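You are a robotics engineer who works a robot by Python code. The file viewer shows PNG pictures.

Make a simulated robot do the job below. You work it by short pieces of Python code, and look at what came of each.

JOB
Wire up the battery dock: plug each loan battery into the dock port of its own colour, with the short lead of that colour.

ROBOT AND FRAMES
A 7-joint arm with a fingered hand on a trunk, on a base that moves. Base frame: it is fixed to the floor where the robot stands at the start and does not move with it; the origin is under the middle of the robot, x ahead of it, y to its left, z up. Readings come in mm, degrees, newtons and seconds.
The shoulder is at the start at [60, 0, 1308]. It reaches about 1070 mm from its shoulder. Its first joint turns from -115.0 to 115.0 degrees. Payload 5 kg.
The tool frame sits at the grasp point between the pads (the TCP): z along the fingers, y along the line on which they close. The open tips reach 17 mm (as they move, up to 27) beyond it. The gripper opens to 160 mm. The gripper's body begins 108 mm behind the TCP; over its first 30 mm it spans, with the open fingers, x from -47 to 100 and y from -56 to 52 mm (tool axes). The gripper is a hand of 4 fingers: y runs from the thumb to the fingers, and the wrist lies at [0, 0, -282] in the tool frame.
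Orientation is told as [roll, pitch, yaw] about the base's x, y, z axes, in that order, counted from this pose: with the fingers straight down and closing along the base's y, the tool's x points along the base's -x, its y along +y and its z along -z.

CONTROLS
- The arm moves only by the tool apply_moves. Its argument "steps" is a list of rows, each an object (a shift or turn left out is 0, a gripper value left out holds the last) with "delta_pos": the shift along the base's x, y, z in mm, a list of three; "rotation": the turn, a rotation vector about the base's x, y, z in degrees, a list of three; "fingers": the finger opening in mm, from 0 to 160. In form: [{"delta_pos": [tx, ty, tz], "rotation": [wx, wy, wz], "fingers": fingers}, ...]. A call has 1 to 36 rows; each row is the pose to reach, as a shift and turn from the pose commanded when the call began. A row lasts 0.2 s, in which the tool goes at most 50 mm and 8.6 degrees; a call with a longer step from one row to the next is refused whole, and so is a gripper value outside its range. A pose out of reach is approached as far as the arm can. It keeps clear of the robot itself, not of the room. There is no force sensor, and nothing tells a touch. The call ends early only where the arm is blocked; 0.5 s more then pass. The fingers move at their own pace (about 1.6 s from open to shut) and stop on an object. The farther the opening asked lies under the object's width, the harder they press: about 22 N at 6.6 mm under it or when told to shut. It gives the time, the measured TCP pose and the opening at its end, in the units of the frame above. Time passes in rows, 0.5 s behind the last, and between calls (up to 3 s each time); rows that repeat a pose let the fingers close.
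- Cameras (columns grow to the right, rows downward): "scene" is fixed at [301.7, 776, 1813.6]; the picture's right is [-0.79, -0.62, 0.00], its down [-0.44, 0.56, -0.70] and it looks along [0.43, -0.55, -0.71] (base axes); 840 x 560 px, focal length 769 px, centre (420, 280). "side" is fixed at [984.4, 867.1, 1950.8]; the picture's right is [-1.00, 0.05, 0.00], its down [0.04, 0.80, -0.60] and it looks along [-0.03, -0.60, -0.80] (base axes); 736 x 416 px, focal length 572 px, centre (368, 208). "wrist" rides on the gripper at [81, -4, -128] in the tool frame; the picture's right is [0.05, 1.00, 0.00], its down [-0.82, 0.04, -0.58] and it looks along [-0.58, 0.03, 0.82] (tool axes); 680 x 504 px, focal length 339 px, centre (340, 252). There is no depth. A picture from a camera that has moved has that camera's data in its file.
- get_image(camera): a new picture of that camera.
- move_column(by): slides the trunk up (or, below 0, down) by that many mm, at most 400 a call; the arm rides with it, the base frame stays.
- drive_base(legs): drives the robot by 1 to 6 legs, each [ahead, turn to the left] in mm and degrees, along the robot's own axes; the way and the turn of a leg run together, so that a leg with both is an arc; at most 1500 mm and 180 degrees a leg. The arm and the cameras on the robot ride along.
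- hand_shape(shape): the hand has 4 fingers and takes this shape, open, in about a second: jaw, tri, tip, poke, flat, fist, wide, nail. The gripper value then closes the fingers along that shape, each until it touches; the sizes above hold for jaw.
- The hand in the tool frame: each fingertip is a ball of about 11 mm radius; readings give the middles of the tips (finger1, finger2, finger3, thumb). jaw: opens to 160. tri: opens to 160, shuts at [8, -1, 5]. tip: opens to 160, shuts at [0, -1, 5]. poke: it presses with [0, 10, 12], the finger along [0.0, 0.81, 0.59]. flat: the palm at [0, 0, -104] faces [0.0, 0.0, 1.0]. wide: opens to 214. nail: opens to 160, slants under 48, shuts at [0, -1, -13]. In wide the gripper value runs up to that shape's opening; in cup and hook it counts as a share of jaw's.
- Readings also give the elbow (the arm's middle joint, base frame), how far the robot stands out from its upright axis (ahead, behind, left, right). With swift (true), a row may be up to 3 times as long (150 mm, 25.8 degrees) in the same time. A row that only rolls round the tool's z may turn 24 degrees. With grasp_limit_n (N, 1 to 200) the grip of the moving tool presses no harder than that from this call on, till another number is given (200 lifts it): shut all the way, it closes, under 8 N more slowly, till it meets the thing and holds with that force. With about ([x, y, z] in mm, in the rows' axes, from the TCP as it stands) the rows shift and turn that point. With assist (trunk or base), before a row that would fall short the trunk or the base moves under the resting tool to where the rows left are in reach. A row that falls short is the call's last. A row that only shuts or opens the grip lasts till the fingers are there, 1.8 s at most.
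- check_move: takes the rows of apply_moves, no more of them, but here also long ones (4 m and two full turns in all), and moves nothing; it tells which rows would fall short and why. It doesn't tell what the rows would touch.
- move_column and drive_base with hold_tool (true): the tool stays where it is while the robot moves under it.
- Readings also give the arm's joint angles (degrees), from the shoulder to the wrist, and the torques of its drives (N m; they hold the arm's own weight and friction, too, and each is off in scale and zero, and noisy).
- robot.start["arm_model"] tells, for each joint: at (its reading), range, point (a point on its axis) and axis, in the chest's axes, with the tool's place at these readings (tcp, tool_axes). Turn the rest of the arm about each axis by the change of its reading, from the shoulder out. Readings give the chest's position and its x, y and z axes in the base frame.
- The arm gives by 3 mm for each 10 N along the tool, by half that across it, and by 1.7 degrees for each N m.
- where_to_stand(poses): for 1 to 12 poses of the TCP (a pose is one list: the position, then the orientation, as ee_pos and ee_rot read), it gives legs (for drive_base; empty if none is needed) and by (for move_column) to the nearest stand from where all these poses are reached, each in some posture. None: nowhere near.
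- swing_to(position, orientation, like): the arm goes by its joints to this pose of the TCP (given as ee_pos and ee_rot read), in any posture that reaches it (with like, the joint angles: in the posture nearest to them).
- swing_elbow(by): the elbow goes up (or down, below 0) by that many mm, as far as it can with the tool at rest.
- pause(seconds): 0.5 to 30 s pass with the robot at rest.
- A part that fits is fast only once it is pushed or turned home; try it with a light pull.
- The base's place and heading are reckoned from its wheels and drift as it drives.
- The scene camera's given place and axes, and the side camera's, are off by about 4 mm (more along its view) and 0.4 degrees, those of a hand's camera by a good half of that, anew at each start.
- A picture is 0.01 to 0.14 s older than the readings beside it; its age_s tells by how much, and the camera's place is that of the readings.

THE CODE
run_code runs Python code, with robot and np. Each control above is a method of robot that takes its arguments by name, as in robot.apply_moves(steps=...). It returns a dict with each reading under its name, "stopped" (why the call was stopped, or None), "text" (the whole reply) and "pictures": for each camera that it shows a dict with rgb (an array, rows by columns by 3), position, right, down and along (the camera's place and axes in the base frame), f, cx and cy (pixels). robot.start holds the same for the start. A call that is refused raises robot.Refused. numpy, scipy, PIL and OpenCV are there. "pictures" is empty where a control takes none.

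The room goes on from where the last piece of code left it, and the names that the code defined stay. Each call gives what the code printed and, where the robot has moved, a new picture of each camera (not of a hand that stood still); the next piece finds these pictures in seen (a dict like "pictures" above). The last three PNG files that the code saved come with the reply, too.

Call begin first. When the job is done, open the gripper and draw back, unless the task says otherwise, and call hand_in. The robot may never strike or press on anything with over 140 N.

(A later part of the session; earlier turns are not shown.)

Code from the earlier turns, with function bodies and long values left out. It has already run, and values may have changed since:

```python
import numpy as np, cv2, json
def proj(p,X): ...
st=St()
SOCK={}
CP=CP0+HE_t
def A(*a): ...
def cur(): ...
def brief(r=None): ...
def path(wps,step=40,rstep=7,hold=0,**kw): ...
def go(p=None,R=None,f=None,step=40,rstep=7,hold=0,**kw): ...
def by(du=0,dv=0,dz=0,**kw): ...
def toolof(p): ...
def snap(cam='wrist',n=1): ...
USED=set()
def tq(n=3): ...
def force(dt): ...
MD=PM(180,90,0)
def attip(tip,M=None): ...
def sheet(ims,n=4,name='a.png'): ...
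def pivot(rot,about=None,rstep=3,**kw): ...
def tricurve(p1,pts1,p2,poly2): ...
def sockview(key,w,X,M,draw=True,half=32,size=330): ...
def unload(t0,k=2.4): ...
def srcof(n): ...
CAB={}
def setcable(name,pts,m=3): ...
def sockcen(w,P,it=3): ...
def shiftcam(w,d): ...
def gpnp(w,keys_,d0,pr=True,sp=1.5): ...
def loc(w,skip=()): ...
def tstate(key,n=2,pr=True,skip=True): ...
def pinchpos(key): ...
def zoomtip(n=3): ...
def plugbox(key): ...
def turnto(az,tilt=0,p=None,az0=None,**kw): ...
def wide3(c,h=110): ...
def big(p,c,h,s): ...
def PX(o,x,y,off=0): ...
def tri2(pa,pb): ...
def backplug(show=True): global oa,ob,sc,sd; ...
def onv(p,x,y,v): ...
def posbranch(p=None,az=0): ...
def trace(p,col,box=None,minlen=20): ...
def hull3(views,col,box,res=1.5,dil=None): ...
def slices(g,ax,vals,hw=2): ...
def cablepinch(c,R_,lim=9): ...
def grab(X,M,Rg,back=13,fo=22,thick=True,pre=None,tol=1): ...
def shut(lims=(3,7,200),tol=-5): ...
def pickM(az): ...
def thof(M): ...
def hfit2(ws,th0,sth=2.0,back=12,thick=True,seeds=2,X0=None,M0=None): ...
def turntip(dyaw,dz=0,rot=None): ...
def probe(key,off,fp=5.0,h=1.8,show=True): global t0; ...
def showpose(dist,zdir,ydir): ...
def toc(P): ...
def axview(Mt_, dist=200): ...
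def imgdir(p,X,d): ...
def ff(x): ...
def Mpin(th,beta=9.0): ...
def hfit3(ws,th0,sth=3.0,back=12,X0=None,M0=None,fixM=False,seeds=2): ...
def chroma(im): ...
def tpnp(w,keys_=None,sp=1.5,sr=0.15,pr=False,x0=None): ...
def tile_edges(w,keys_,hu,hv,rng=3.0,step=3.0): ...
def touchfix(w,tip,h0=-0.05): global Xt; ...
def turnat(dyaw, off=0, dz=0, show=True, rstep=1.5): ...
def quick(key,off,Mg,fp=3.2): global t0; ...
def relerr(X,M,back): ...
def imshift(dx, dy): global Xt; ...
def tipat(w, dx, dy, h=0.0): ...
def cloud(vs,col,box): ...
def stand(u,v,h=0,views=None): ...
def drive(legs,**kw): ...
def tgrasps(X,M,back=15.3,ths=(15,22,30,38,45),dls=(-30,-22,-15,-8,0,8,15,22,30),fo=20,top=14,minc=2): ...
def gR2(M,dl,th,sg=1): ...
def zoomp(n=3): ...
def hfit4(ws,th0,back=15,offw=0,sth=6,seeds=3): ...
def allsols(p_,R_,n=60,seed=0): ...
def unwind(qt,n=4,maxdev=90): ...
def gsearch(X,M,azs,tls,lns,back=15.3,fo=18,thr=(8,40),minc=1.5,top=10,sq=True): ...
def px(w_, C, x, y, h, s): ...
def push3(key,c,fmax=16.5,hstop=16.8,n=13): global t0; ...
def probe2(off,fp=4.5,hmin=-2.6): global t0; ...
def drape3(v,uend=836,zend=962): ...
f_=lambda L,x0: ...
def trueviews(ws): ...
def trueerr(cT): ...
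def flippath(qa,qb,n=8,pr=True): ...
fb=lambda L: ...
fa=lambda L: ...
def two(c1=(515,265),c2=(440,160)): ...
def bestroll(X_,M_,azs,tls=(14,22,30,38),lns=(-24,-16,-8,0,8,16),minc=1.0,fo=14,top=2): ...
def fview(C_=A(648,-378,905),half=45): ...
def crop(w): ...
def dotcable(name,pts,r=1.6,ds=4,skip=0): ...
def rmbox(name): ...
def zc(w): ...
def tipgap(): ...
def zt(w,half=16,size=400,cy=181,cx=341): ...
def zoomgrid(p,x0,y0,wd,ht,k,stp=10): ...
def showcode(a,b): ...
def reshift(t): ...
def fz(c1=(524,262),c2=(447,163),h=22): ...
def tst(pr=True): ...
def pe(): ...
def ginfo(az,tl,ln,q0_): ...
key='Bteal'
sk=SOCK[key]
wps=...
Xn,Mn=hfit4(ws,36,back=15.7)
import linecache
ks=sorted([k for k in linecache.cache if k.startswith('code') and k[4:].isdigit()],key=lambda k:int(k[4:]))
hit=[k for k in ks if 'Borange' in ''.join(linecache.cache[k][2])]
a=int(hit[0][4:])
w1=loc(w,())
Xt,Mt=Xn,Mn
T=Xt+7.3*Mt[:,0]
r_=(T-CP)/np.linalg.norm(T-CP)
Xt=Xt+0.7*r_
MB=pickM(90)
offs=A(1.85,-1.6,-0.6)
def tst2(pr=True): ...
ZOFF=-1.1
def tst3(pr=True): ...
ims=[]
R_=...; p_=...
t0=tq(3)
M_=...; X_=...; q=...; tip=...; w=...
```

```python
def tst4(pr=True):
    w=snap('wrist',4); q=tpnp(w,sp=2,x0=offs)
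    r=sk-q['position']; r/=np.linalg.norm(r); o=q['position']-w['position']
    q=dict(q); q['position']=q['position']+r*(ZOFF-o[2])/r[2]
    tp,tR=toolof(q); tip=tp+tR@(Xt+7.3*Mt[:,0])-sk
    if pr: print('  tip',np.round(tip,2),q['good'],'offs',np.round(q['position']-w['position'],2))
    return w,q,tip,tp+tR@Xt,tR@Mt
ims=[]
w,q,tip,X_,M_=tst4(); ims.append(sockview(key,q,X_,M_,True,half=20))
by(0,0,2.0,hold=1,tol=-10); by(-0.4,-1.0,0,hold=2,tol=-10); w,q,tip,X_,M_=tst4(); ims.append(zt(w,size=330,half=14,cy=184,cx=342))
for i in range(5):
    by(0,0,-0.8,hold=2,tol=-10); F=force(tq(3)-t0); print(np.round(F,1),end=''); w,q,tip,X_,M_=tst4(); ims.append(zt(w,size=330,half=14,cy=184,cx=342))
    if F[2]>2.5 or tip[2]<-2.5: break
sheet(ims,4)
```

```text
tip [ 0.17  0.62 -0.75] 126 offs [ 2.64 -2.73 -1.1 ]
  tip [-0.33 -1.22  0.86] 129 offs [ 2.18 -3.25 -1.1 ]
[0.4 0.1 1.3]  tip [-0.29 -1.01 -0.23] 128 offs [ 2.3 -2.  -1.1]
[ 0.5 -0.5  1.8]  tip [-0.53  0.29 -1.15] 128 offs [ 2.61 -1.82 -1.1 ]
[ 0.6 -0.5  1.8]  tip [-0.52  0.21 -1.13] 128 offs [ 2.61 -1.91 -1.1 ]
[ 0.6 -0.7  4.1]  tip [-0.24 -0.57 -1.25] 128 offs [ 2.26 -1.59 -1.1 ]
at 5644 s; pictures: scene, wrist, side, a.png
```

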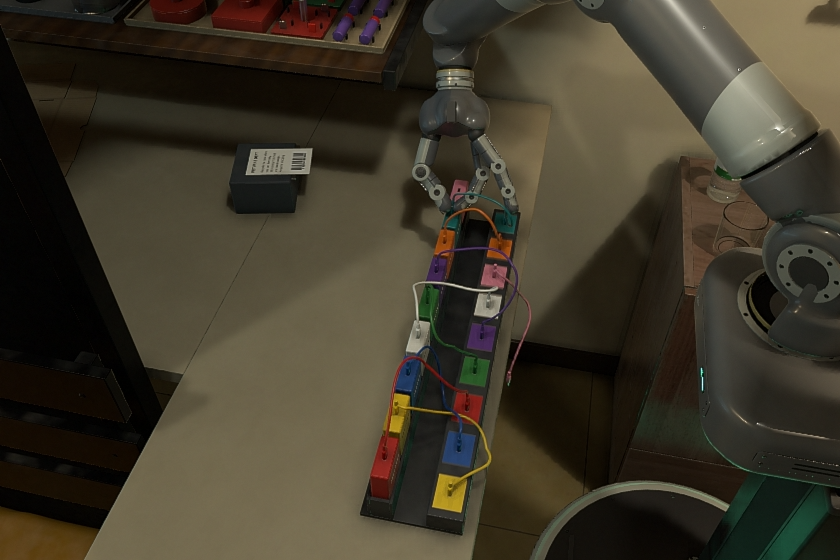

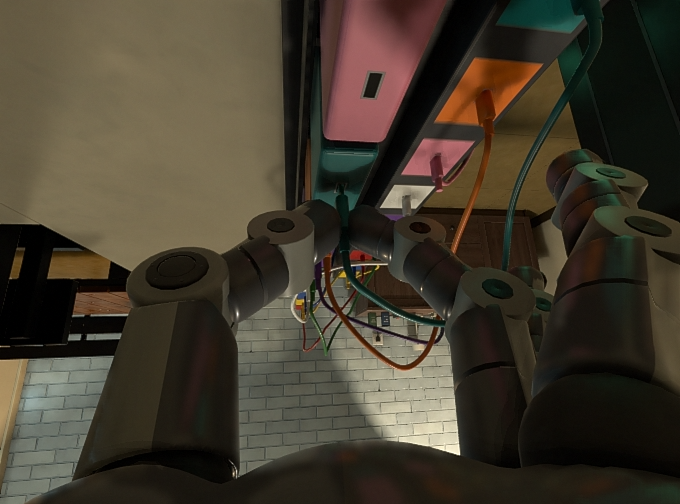

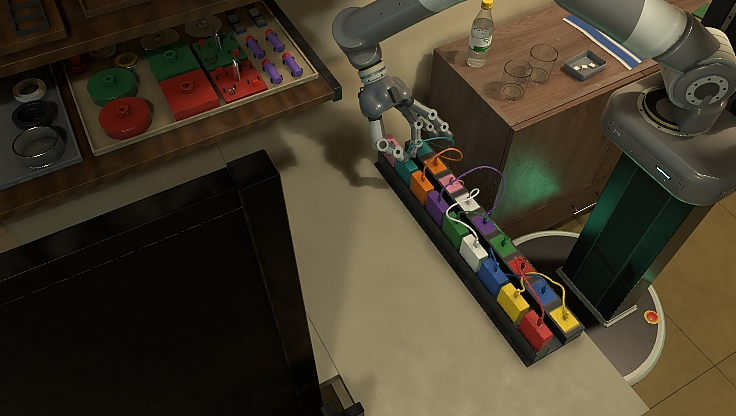

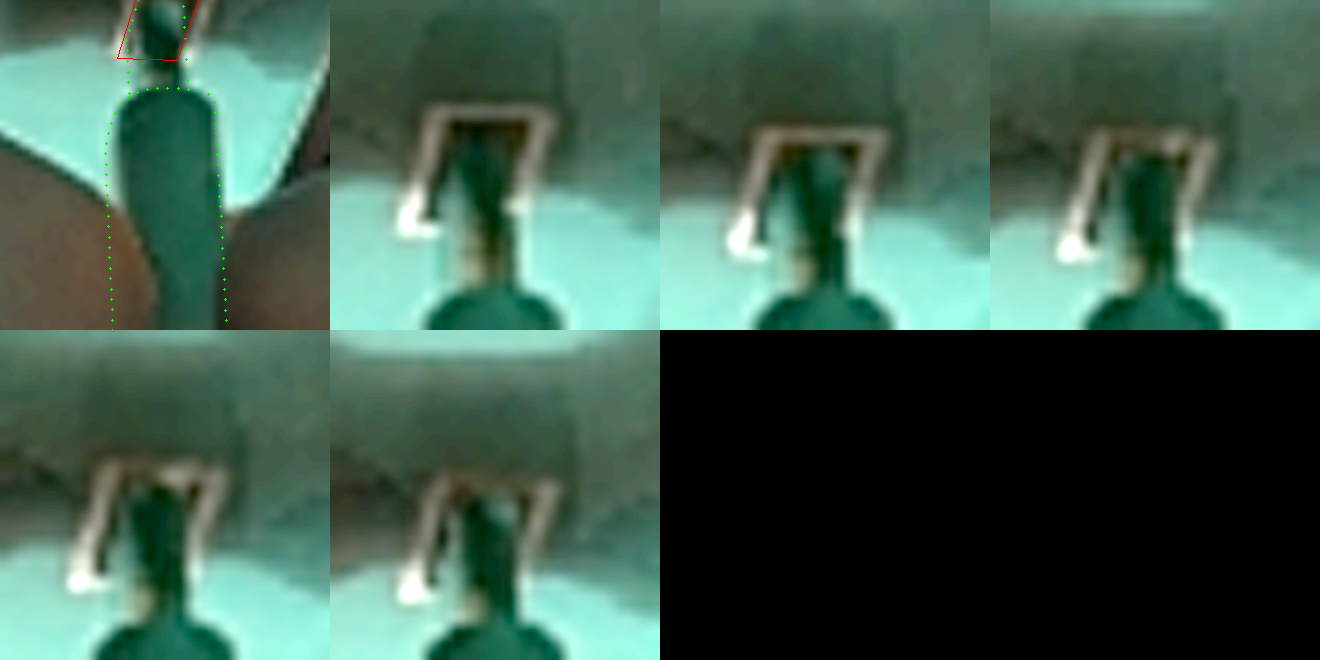

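```python
ims=[]
pivot([0,0,-3],about=sk-offs,rstep=1.5,tol=-10,hold=2); F=force(tq(3)-t0); print(np.round(F,1),end=''); w,q,tip,X_,M_=tst4(); ims.append(zt(w,size=330,half=14,cy=186,cx=342))
for i in range(6):
    lat=np.clip(F[:2]*0.25,-0.3,0.3)
    by(lat[0],lat[1],-0.8,hold=2,tol=-10); F=force(tq(3)-t0); print(np.round(F,1),end=''); w,q,tip,X_,M_=tst4(); ims.append(zt(w,size=330,half=14,cy=186,cx=342))
    if F[2]>7 or tip[2]<-4: break
sheet(ims,4)
```

```text
[ 0.7 -0.4  4.1]  tip [-0.29 -1.72 -0.98] 127 offs [ 2.06 -3.48 -1.1 ]
[ 0.4 -0.3  5.8]  tip [-0.21 -1.96 -1.47] 127 offs [ 2.04 -3.45 -1.1 ]
[ 0.3 -0.3  6.6]  tip [-0.44  0.86 -2.99] 128 offs [ 2.28 -1.09 -1.1 ]
[ 0.4 -0.4  6.4]  tip [-0.46  0.73 -2.97] 128 offs [ 2.28 -1.14 -1.1 ]
[ 0.2 -0.1  7.2]  tip [-0.27 -0.58 -3.21] 128 offs [ 1.53 -0.72 -1.1 ]
at 5653 s; pictures: scene, wrist, side, a.png
```

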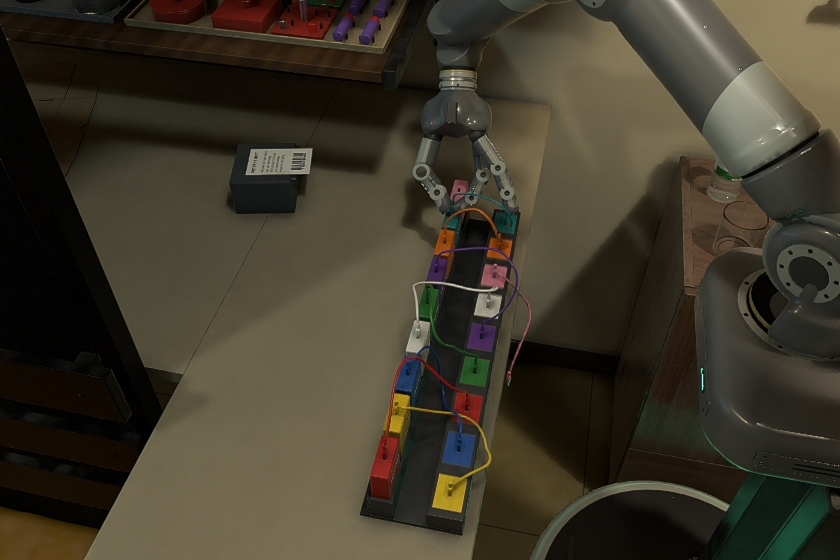

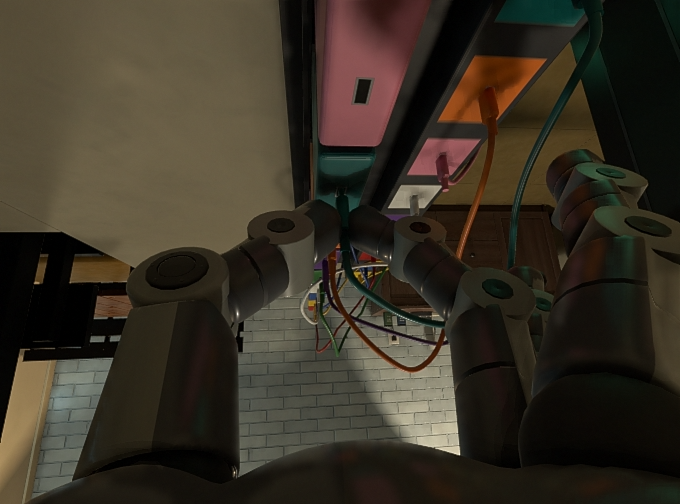

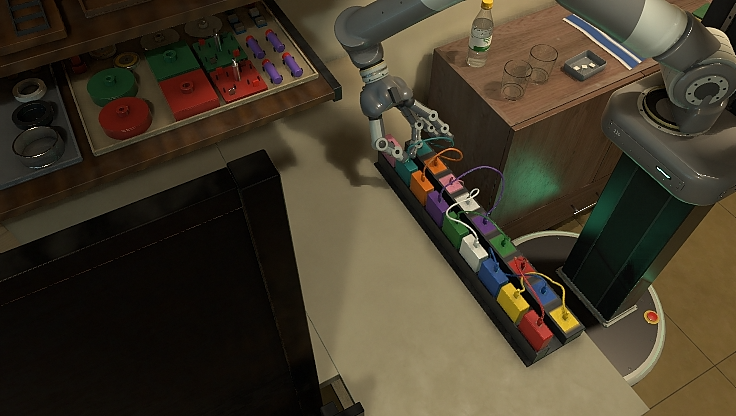

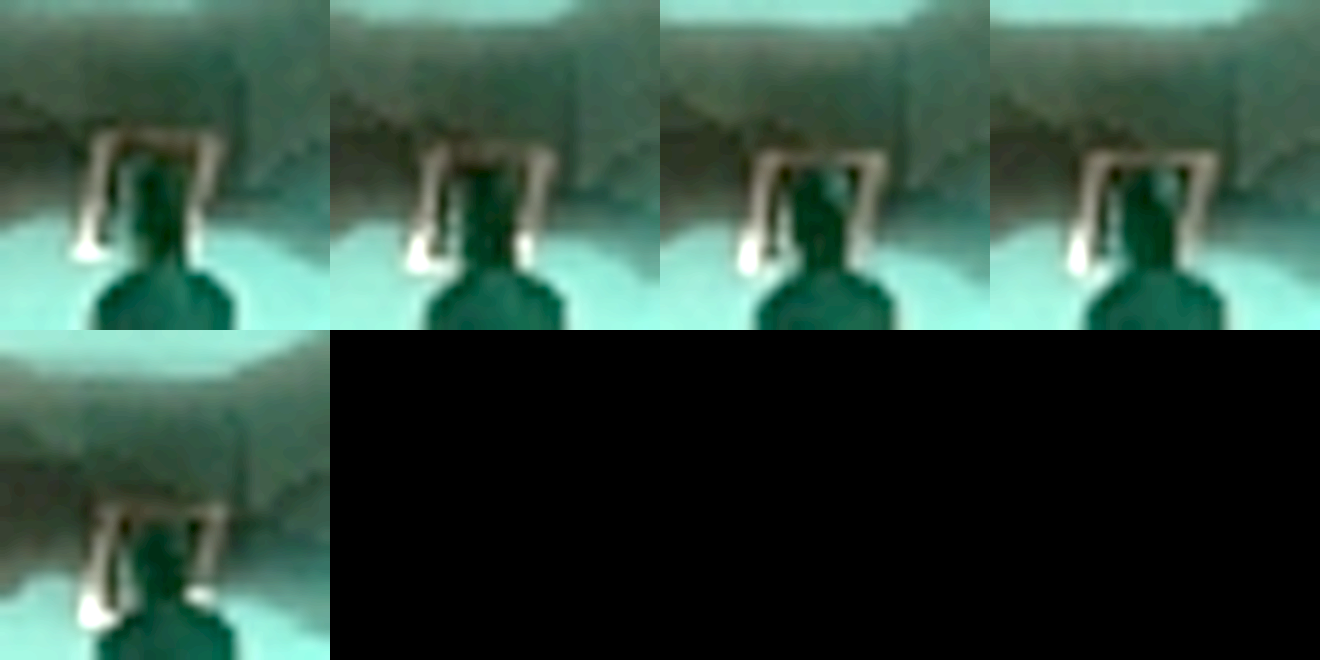

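```python
ims=[]
for i in range(9):
    lat=np.clip(F[:2]*0.25,-0.3,0.3)
    try: by(lat[0],lat[1],-1.0,hold=2,tol=-10)
    except RuntimeError as e: print(e); break
    F=force(tq(3)-t0); print(np.round(F,1),end=''); w,q,tip,X_,M_=tst4(); ims.append(zt(w,size=330,half=20,cy=196,cx=342))
    if F[2]>14.5 or tip[2]<-7.5: break
print(st.r['finger_gap'])
sheet(ims,4)
```

```text
[ 0.4 -0.6  8.2]  tip [-0.29 -0.02 -3.65] 127 offs [ 1.53 -0.73 -1.1 ]
[ 0.1 -0.2  9.7]  tip [ 0.01 -1.76 -3.74] 127 offs [ 3.06 -3.25 -1.1 ]
[ 0.1 -0.4 10.6]  tip [ 0.03 -1.85 -4.18] 126 offs [ 3.03 -3.32 -1.1 ]
[-0.  -0.2  8.4]  tip [-0.29  1.05 -7.33] 126 offs [ 2.43 -0.27 -1.1 ]
[-0.3  0.2  9.1]  tip [-0.02 -0.27 -7.62] 125 offs [ 2.13 -1.17 -1.1 ]
4.3
at 5662 s; pictures: scene, wrist, side, a.png
```

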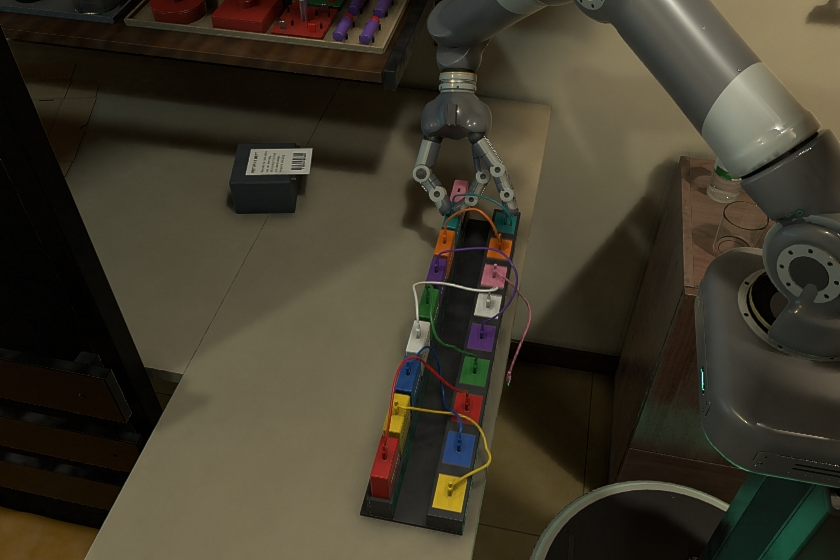

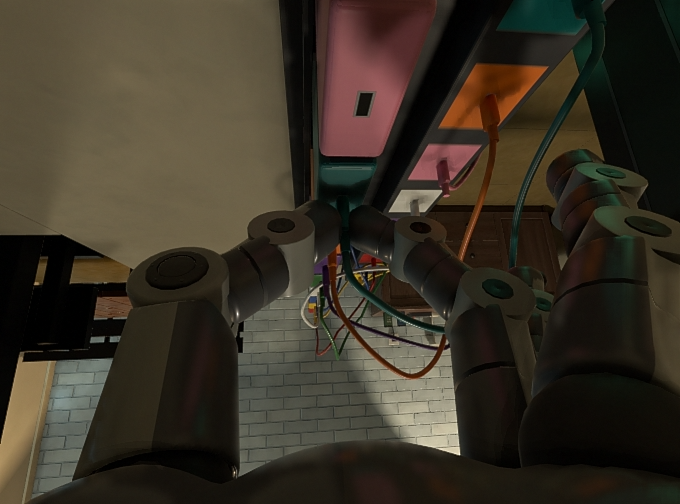

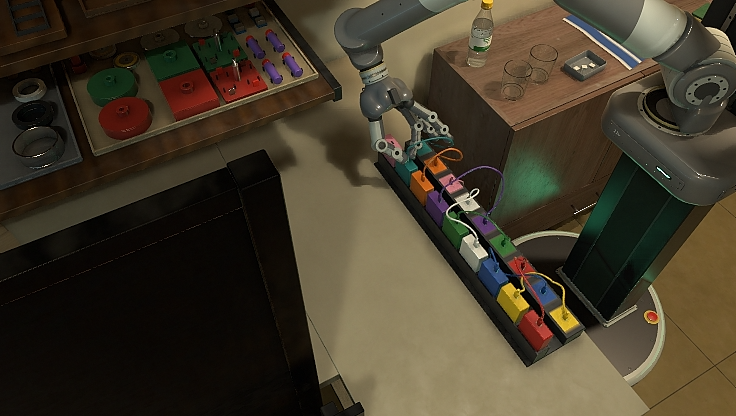

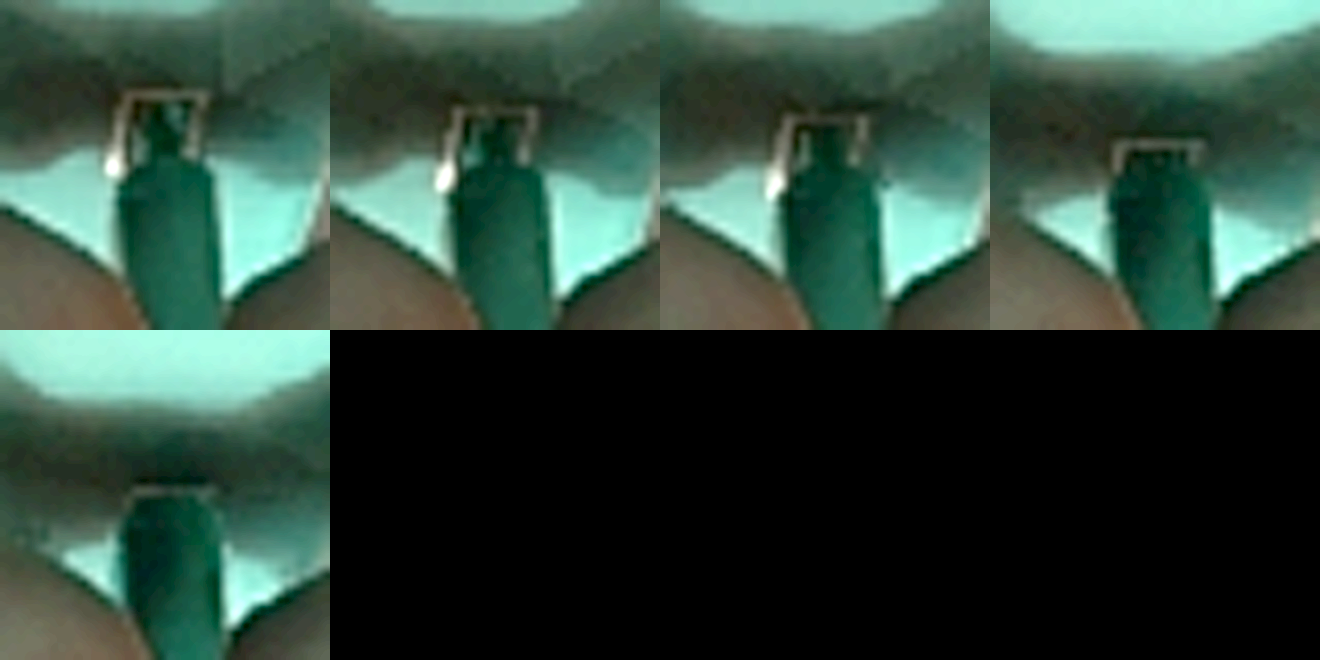

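```python
ims=[]
for i in range(4):
    lat=np.clip(F[:2]*0.25,-0.3,0.3)
    try: by(lat[0],lat[1],-1.0,hold=2,tol=-12)
    except RuntimeError as e: print(e); break
    F=force(tq(3)-t0); print(np.round(F,1),end=''); w,q,tip,X_,M_=tst4(); ims.append(zt(w,size=330,half=20,cy=196,cx=342))
    if F[2]>14.0: break
print(st.r['finger_gap'])
unload(t0); go(f=14,hold=3,tol=-15); w=snap('wrist',4); ims.append(zt(w,size=330,half=20,cy=196,cx=342))
by(0,0,6,tol=-15,hold=1); go(f=20,hold=2,tol=-15)
w=snap('wrist',4); q=tpnp(w,sp=2,x0=offs); ims.append(sockview(key,q,SOCK[key],MD,False,half=30))
sheet(ims,3)
```

```text
[ 0.1 -0.1  9.3]  tip [ 0.08 -1.27 -7.67] 125 offs [ 2.52 -1.76 -1.1 ]
[-0.4  1.4 12.7]  tip [ 0.26 -1.36 -8.16] 126 offs [ 2.63 -1.68 -1.1 ]
[-0.3  0.9 13.1]  tip [ 0.16 -0.89 -8.27] 126 offs [ 2.6  -2.05 -1.1 ]
[ 0.3 -0.3 16.6]  tip [ 0.02 -0.75 -8.43] 127 offs [ 2.66 -2.03 -1.1 ]
4.4
unloaded F [0.3 0.6 2. ]
at 5678 s; pictures: scene, wrist, side, a.png
```

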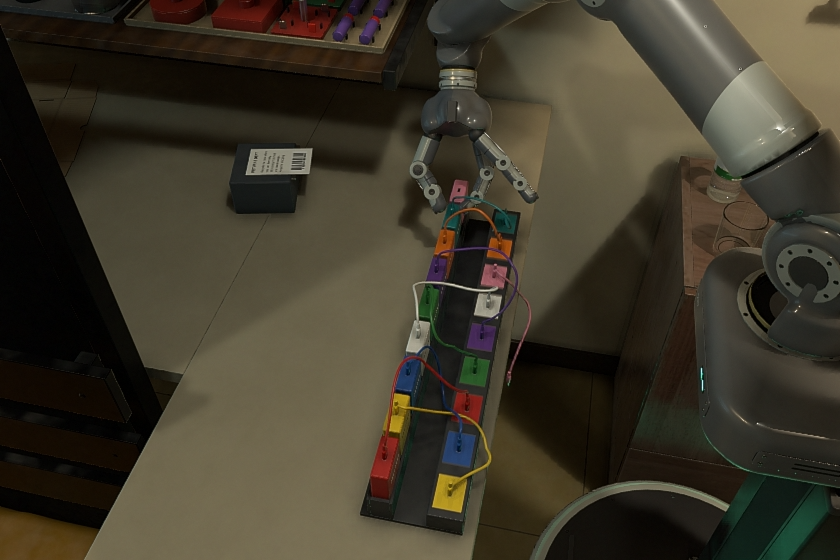

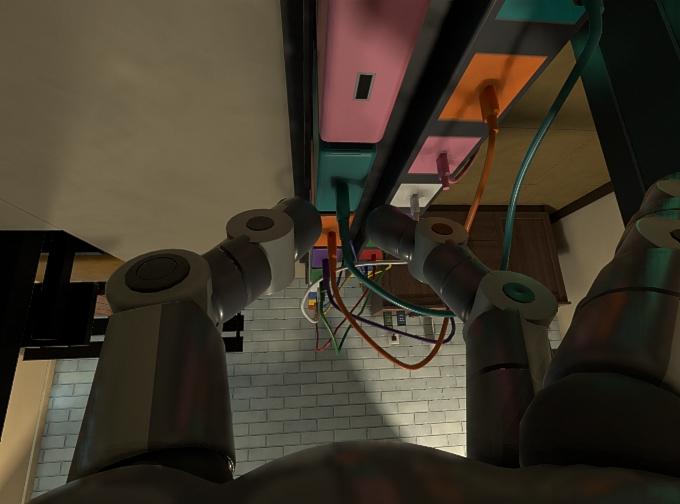

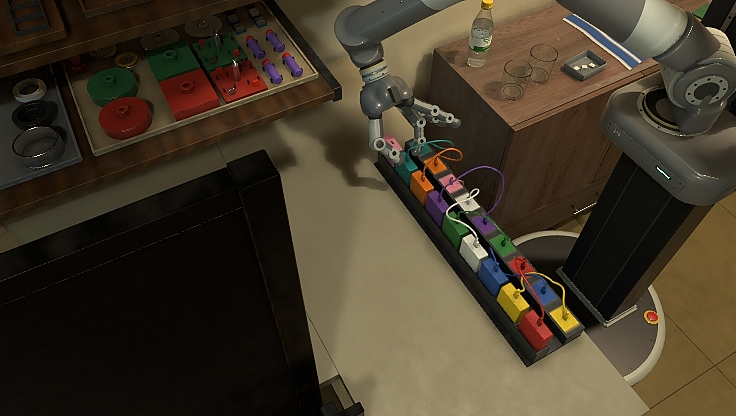

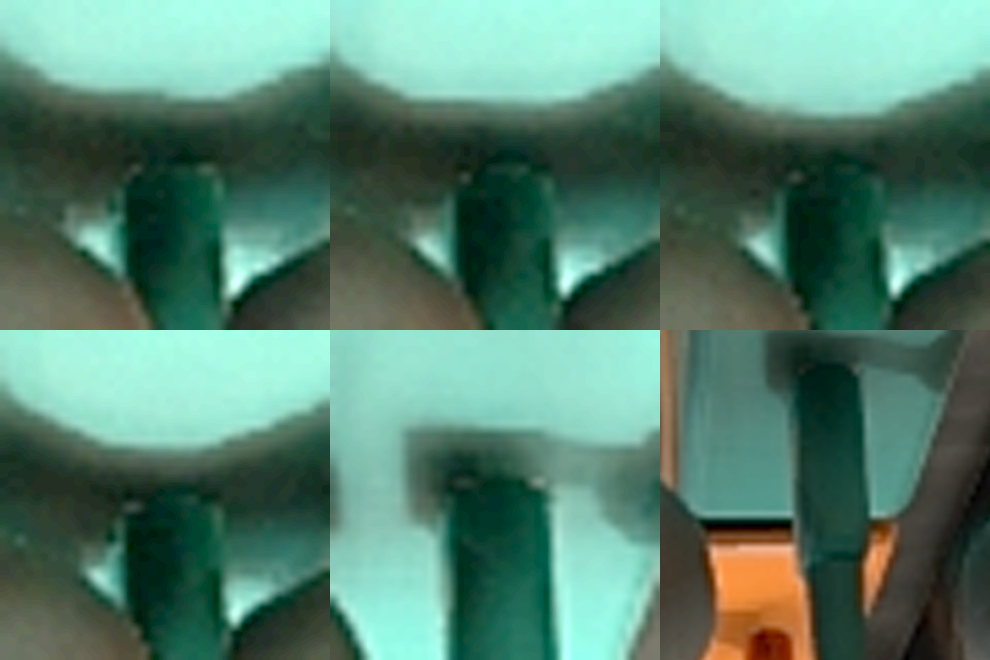

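```python
USED.add(key); plugbox(key)
by(0,-8,30,step=8,tol=-5,hold=1); w=snap('wrist',2); a1=w
by(-5,-15,40,step=10,hold=1); w=snap('wrist',2); a2=w
by(-20,-10,45,step=10,hold=1); brief(); a3=snap('wrist',2)
sheet([a1['rgb'],a2['rgb']],2)
for n in ['tricurve','setcable','look3','locate','ginfo','gsearch','relerr','swq','armclear','clear3']:
    print(srcof(n))
```

```text
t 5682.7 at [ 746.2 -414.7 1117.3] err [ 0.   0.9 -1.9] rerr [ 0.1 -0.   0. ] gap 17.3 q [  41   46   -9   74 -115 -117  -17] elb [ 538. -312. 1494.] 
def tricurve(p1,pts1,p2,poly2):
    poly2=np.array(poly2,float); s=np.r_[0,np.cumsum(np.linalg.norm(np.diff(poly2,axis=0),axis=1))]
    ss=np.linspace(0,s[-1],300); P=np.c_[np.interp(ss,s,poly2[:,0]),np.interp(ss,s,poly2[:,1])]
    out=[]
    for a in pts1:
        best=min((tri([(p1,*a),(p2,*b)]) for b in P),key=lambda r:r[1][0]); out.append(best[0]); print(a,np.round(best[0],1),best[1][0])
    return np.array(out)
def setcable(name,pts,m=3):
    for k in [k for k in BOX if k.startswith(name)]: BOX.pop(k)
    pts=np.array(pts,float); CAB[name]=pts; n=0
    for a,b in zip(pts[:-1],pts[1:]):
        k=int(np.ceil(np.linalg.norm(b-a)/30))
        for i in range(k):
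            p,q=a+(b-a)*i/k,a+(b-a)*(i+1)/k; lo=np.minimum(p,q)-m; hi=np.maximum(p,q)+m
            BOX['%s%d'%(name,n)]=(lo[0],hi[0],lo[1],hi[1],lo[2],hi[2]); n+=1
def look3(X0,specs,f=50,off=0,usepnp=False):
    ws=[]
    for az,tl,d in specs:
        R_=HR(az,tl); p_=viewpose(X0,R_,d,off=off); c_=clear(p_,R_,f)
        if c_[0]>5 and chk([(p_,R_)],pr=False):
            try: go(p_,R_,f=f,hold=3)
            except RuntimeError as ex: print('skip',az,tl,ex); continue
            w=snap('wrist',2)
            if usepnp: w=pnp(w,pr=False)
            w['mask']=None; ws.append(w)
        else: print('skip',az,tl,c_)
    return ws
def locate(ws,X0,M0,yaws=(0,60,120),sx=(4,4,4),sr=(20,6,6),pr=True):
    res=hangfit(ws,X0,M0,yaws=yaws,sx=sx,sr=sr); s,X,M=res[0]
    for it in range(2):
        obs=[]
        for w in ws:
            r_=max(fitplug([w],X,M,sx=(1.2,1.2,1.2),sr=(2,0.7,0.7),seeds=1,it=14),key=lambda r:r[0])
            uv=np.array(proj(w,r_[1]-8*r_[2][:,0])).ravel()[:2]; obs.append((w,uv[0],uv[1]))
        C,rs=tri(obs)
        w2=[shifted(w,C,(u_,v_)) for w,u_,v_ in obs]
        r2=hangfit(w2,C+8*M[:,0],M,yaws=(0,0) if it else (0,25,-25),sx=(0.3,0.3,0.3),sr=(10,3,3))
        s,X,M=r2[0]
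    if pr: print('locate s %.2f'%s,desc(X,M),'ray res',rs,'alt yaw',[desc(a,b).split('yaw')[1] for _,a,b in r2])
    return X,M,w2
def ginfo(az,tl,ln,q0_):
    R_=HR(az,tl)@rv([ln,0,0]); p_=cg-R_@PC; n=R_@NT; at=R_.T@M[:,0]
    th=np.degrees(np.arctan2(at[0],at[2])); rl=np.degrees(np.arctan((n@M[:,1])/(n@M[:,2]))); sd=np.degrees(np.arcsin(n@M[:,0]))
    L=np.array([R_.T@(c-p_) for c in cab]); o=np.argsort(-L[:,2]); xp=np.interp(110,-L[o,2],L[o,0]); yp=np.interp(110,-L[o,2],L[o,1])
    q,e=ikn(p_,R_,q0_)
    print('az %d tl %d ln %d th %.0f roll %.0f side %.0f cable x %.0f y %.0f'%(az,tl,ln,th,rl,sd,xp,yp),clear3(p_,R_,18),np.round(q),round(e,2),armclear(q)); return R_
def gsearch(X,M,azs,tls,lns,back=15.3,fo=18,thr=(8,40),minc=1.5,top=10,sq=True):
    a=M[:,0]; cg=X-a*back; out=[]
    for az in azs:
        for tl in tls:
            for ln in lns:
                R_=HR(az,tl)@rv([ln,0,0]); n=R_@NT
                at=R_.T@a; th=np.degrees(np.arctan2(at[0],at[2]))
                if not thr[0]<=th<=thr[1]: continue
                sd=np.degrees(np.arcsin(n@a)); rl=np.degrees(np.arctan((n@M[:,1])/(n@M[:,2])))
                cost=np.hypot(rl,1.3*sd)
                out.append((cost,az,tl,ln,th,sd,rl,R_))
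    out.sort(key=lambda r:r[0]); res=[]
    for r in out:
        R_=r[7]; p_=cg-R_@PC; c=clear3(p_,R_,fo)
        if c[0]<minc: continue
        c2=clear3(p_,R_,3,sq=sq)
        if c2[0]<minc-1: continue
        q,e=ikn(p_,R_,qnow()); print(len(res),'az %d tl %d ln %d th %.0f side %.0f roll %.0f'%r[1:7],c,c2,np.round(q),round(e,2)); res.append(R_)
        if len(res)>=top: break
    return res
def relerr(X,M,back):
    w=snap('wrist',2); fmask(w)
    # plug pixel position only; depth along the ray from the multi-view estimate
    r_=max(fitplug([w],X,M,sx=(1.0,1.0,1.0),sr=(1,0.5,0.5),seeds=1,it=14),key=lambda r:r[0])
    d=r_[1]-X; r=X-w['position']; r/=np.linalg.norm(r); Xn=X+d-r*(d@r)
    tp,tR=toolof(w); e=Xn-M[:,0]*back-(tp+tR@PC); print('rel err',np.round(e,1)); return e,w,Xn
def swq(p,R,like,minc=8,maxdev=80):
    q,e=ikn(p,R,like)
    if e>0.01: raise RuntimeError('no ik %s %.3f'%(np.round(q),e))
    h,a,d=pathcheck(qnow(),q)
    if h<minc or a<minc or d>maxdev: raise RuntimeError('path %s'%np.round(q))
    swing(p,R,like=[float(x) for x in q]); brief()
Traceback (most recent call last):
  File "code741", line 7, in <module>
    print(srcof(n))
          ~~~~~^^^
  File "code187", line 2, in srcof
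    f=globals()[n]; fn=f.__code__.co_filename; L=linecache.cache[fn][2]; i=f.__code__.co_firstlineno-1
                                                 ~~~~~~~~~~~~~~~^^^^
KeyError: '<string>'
at 5683 s; pictures: scene, wrist, side, a.png
```

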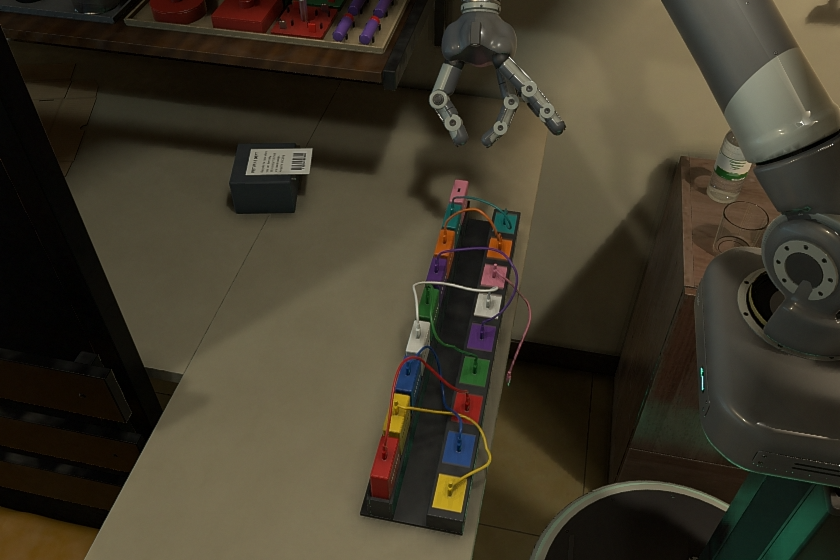

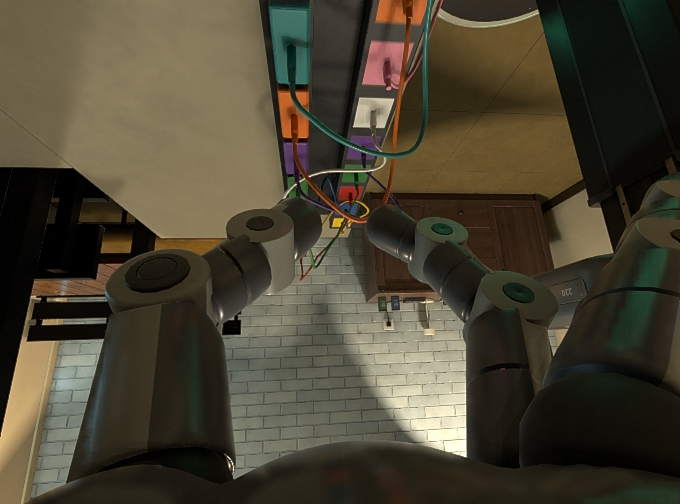

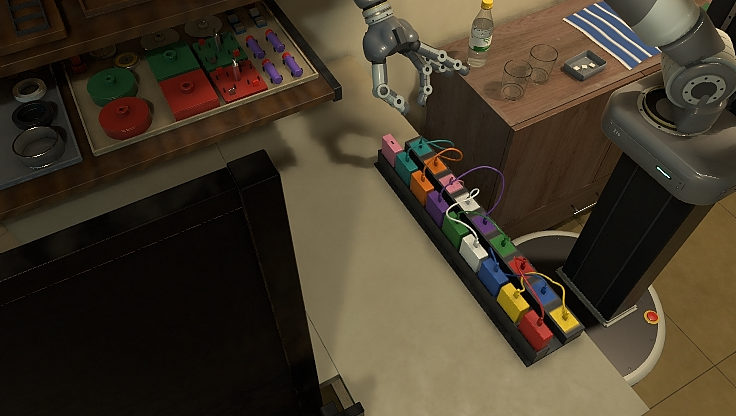

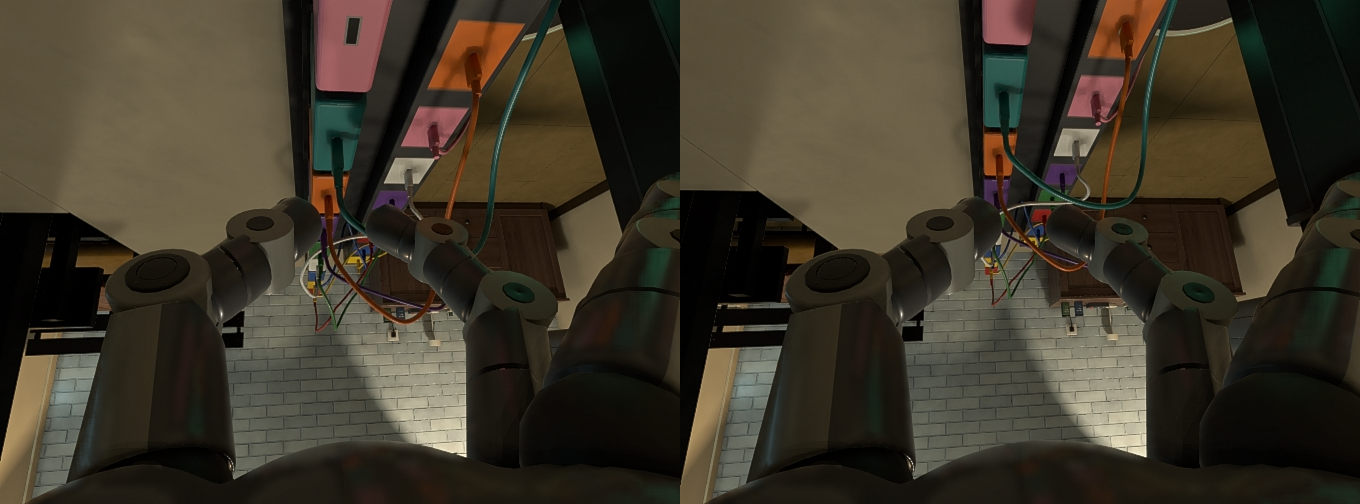

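```python
pts=[(292,85),(297,103),(318,125),(345,143),(375,154),(400,155),(418,145),(427,115),(426,60),(426,25),(430,2)]
poly=[(324,128),(328,150),(345,175),(375,195),(410,205),(440,204),(456,195),(464,160),(468,100),(476,50),(490,0)]
T1=tricurve(a3,pts,a2,poly)
sc=snap('scene',3); sd=snap('side',3)
ims=[zoomgrid(sc,430,170,110,110,6,10),zoomgrid(sd,385,120,110,110,6,10)] 
print([None if i is None else i.shape for i in ims])
print(np.round([proj(sc,x) for x in T1],1).tolist())
print(np.round([proj(sd,x) for x in T1],1).tolist())
print(CAB.keys()); print(np.round(CAB['archO']))
if ims[0] is not None: sheet(ims,2)
```

```text
(292, 85) [ 767.2 -457.5 1076.8] 0.02
(297, 103) [ 767.2 -365.5 1006.8] 0.46
(318, 125) [ 754.6 -379.5 1034.5] 0.05
(345, 143) [ 736.8 -367.6 1038.6] 0.01
(375, 154) [ 714.4 -354.2 1037.8] 0.08
(400, 155) [ 694.9 -348.8 1034.8] 0.01
(418, 145) [ 681.9 -352.  1028.3] 0.08
(427, 115) [ 670.5 -348.   999.3] 0.13
(426, 60) [ 681.6 -382.4  983.8] 0.12
(426, 25) [ 688.6 -404.2  979.7] 0.08
(430, 2) [ 686.8 -409.6  968.3] 0.07
[(660, 660, 3), (660, 660, 3)]
[[464.8, 138.8], [453.6, 207.7], [463.3, 189.9], [473.3, 194.1], [486.0, 201.7], [497.8, 207.0], [506.1, 210.0], [511.5, 226.5], [506.6, 218.8], [504.0, 211.5], [505.0, 214.8]]
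[[392.7, 107.5], [412.8, 155.8], [415.1, 141.1], [424.9, 140.3], [436.8, 140.8], [445.4, 140.1], [449.1, 139.2], [452.9, 147.4], [439.7, 144.2], [431.9, 140.6], [430.8, 142.2]]
dict_keys(['archW', 'plugBy', 'archG', 'archP', 'archO'])
[[ 772. -314.  996.]
 [ 768. -321. 1019.]
 [ 761. -313. 1035.]
 [ 744. -309. 1053.]
 [ 725. -301. 1063.]
 [ 702. -294. 1058.]
 [ 686. -289. 1032.]
 [ 687. -323.  996.]
 [ 687. -354.  961.]
 [ 688. -374.  943.]
 [ 688. -380.  935.]]
at 5683 s; pictures: a.png
```

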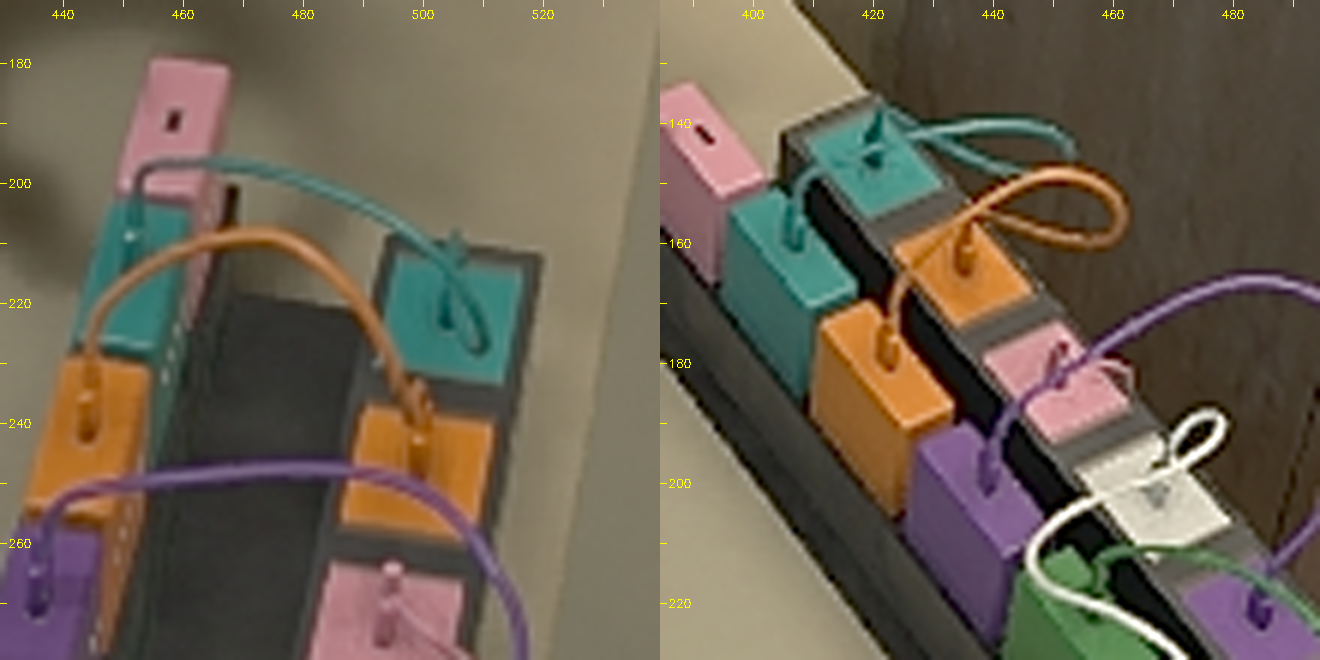

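```python
setcable('archT',[(772,-380,996),(768,-378,1015),(754,-372,1030),(737,-366,1037),(714,-354,1037),(695,-349,1033),(680,-347,1022),(672,-350,1000),(681,-382,982),(688,-408,968),(688,-436,947),(688,-446,935)])
def azt(R):
    z=R[:,2]; tl=np.degrees(np.arccos(-z[2])); y=R[:,1]; return round(np.degrees(np.arctan2(-y[0],y[1]))),round(tl)
for p_,R_ in wps[:8]: print(np.round(p_),azt(R_))
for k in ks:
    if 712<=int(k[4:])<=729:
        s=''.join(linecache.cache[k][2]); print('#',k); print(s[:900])
```

```text
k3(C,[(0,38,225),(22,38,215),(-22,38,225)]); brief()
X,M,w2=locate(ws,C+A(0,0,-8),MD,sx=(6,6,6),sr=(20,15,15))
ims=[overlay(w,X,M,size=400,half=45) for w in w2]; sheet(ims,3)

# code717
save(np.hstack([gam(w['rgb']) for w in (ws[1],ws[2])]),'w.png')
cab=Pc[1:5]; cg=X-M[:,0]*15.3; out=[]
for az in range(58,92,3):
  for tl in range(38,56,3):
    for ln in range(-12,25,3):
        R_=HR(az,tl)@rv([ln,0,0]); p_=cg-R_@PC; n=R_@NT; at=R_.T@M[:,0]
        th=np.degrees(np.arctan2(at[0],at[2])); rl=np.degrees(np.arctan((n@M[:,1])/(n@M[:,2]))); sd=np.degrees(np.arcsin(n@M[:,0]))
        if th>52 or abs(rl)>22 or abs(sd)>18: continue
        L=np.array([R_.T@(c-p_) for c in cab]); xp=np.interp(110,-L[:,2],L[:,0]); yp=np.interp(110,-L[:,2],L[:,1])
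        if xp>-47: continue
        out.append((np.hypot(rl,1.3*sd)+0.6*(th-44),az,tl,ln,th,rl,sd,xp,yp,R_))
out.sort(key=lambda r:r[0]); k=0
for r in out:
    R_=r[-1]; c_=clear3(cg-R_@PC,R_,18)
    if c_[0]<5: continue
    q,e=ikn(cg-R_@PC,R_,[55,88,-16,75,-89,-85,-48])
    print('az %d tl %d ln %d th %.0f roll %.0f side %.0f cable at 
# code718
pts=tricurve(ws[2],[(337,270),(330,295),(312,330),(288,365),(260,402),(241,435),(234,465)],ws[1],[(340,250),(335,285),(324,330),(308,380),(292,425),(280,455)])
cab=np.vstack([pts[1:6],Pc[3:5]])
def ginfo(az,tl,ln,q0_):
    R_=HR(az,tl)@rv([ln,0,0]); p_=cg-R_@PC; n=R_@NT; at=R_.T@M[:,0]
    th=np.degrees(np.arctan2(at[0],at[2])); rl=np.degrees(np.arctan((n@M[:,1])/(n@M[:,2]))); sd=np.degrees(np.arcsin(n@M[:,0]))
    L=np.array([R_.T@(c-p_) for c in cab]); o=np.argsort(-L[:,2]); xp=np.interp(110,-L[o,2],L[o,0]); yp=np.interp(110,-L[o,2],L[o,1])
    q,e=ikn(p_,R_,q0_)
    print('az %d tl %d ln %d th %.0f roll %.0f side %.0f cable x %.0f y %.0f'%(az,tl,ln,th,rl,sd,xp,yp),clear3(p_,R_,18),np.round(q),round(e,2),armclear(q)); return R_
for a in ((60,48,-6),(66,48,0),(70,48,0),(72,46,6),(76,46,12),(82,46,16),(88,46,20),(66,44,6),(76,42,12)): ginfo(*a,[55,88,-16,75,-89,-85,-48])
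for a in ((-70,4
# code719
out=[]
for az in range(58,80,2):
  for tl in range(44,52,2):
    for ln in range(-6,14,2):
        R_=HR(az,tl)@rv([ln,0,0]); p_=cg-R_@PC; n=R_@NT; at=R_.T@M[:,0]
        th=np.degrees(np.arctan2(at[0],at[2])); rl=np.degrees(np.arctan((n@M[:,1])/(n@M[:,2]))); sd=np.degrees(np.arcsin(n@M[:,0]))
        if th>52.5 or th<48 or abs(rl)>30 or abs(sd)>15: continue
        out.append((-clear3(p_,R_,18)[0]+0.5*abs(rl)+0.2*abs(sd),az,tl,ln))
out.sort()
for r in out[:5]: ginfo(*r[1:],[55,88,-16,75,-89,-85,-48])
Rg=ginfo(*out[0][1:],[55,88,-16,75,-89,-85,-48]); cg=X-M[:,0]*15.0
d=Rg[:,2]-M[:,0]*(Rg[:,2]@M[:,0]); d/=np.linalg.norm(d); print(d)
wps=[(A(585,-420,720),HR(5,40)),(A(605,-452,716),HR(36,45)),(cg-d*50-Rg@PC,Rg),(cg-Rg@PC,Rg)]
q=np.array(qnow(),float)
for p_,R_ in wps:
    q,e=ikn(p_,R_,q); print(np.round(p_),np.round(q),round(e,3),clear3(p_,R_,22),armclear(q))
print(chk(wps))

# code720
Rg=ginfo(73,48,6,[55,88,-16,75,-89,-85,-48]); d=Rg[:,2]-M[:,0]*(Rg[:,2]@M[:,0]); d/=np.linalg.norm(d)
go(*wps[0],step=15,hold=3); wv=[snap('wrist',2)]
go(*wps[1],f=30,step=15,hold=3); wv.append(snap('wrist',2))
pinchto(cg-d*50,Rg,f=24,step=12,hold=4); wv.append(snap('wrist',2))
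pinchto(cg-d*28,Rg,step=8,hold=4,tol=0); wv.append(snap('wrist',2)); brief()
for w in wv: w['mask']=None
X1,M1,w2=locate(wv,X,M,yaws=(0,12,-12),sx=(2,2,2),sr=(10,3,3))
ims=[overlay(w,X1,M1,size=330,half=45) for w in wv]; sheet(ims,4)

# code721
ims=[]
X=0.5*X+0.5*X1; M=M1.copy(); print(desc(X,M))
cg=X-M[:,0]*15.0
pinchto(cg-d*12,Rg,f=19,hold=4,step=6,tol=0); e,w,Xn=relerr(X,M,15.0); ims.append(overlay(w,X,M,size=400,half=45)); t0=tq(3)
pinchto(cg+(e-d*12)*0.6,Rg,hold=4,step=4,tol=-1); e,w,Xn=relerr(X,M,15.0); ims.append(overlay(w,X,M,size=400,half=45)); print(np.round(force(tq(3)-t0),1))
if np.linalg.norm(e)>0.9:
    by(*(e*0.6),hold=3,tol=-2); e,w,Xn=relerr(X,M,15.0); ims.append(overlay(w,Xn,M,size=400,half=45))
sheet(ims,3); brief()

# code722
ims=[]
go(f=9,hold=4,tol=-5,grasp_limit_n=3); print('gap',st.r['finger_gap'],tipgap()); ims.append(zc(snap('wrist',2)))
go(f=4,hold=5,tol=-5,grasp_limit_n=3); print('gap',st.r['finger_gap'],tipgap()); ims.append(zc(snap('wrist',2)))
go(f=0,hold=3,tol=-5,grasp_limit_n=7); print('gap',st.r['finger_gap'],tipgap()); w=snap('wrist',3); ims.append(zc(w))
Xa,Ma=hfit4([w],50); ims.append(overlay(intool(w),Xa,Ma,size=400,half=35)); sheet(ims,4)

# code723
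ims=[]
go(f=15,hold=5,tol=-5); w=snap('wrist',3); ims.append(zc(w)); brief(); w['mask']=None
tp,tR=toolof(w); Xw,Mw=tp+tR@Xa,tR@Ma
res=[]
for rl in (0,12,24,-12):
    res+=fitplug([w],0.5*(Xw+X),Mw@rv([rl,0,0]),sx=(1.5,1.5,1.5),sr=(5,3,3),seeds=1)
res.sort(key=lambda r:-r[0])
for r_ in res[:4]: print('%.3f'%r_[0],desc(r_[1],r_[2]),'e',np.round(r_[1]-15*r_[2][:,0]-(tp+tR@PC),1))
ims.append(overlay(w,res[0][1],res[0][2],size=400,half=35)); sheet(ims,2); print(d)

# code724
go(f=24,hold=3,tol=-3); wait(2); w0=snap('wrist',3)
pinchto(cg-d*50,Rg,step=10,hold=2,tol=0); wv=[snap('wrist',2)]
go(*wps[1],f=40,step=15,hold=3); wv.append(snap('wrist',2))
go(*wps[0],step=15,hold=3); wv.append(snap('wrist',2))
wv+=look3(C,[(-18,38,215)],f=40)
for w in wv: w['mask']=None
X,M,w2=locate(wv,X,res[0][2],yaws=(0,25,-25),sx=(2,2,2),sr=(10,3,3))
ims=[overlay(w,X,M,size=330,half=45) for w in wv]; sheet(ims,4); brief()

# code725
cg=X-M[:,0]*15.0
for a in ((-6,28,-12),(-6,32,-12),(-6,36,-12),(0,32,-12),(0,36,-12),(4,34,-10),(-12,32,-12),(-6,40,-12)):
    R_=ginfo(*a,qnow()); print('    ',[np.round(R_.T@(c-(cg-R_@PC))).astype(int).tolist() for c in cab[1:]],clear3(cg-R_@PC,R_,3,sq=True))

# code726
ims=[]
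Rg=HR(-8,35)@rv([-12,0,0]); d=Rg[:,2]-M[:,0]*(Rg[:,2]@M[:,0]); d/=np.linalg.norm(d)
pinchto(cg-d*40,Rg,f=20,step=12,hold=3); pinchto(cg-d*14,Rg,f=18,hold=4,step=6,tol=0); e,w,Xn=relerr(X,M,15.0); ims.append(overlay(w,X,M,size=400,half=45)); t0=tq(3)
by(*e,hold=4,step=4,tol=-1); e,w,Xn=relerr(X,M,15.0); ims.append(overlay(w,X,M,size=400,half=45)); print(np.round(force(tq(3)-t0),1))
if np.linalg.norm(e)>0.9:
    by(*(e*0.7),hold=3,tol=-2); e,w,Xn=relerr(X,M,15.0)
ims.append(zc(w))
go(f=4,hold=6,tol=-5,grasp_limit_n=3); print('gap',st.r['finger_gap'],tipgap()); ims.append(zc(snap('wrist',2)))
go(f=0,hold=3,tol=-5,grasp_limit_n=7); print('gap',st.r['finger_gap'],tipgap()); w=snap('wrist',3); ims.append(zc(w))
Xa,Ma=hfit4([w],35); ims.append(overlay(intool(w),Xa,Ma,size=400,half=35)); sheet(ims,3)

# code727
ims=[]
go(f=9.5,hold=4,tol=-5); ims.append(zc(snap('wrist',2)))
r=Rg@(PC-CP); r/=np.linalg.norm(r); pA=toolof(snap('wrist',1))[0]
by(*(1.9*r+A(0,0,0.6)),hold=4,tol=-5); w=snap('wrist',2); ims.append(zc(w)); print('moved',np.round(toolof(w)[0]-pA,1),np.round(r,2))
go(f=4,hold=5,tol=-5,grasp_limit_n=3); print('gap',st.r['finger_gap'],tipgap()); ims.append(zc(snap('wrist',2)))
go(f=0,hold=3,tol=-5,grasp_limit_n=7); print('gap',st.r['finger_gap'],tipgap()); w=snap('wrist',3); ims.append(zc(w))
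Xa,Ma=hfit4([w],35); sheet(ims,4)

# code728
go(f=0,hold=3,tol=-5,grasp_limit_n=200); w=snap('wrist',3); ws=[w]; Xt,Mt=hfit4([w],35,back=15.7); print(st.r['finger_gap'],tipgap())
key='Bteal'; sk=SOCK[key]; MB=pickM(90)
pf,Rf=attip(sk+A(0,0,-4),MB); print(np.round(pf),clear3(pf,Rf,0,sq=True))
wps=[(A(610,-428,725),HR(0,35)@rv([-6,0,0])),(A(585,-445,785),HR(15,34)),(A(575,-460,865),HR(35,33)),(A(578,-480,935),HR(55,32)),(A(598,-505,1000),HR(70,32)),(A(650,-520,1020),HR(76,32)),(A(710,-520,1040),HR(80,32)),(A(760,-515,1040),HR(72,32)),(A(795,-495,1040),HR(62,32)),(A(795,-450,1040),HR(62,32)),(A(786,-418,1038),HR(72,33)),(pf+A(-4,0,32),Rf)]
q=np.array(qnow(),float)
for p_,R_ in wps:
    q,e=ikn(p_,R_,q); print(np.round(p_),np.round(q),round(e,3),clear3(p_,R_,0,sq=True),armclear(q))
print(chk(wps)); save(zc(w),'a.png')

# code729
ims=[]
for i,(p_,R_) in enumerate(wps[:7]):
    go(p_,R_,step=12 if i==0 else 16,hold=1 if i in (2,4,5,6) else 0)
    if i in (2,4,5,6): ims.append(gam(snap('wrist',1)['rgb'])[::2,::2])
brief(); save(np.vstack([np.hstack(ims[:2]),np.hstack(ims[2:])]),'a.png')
at 5683 s; pictures: none, as the robot has not moved
```

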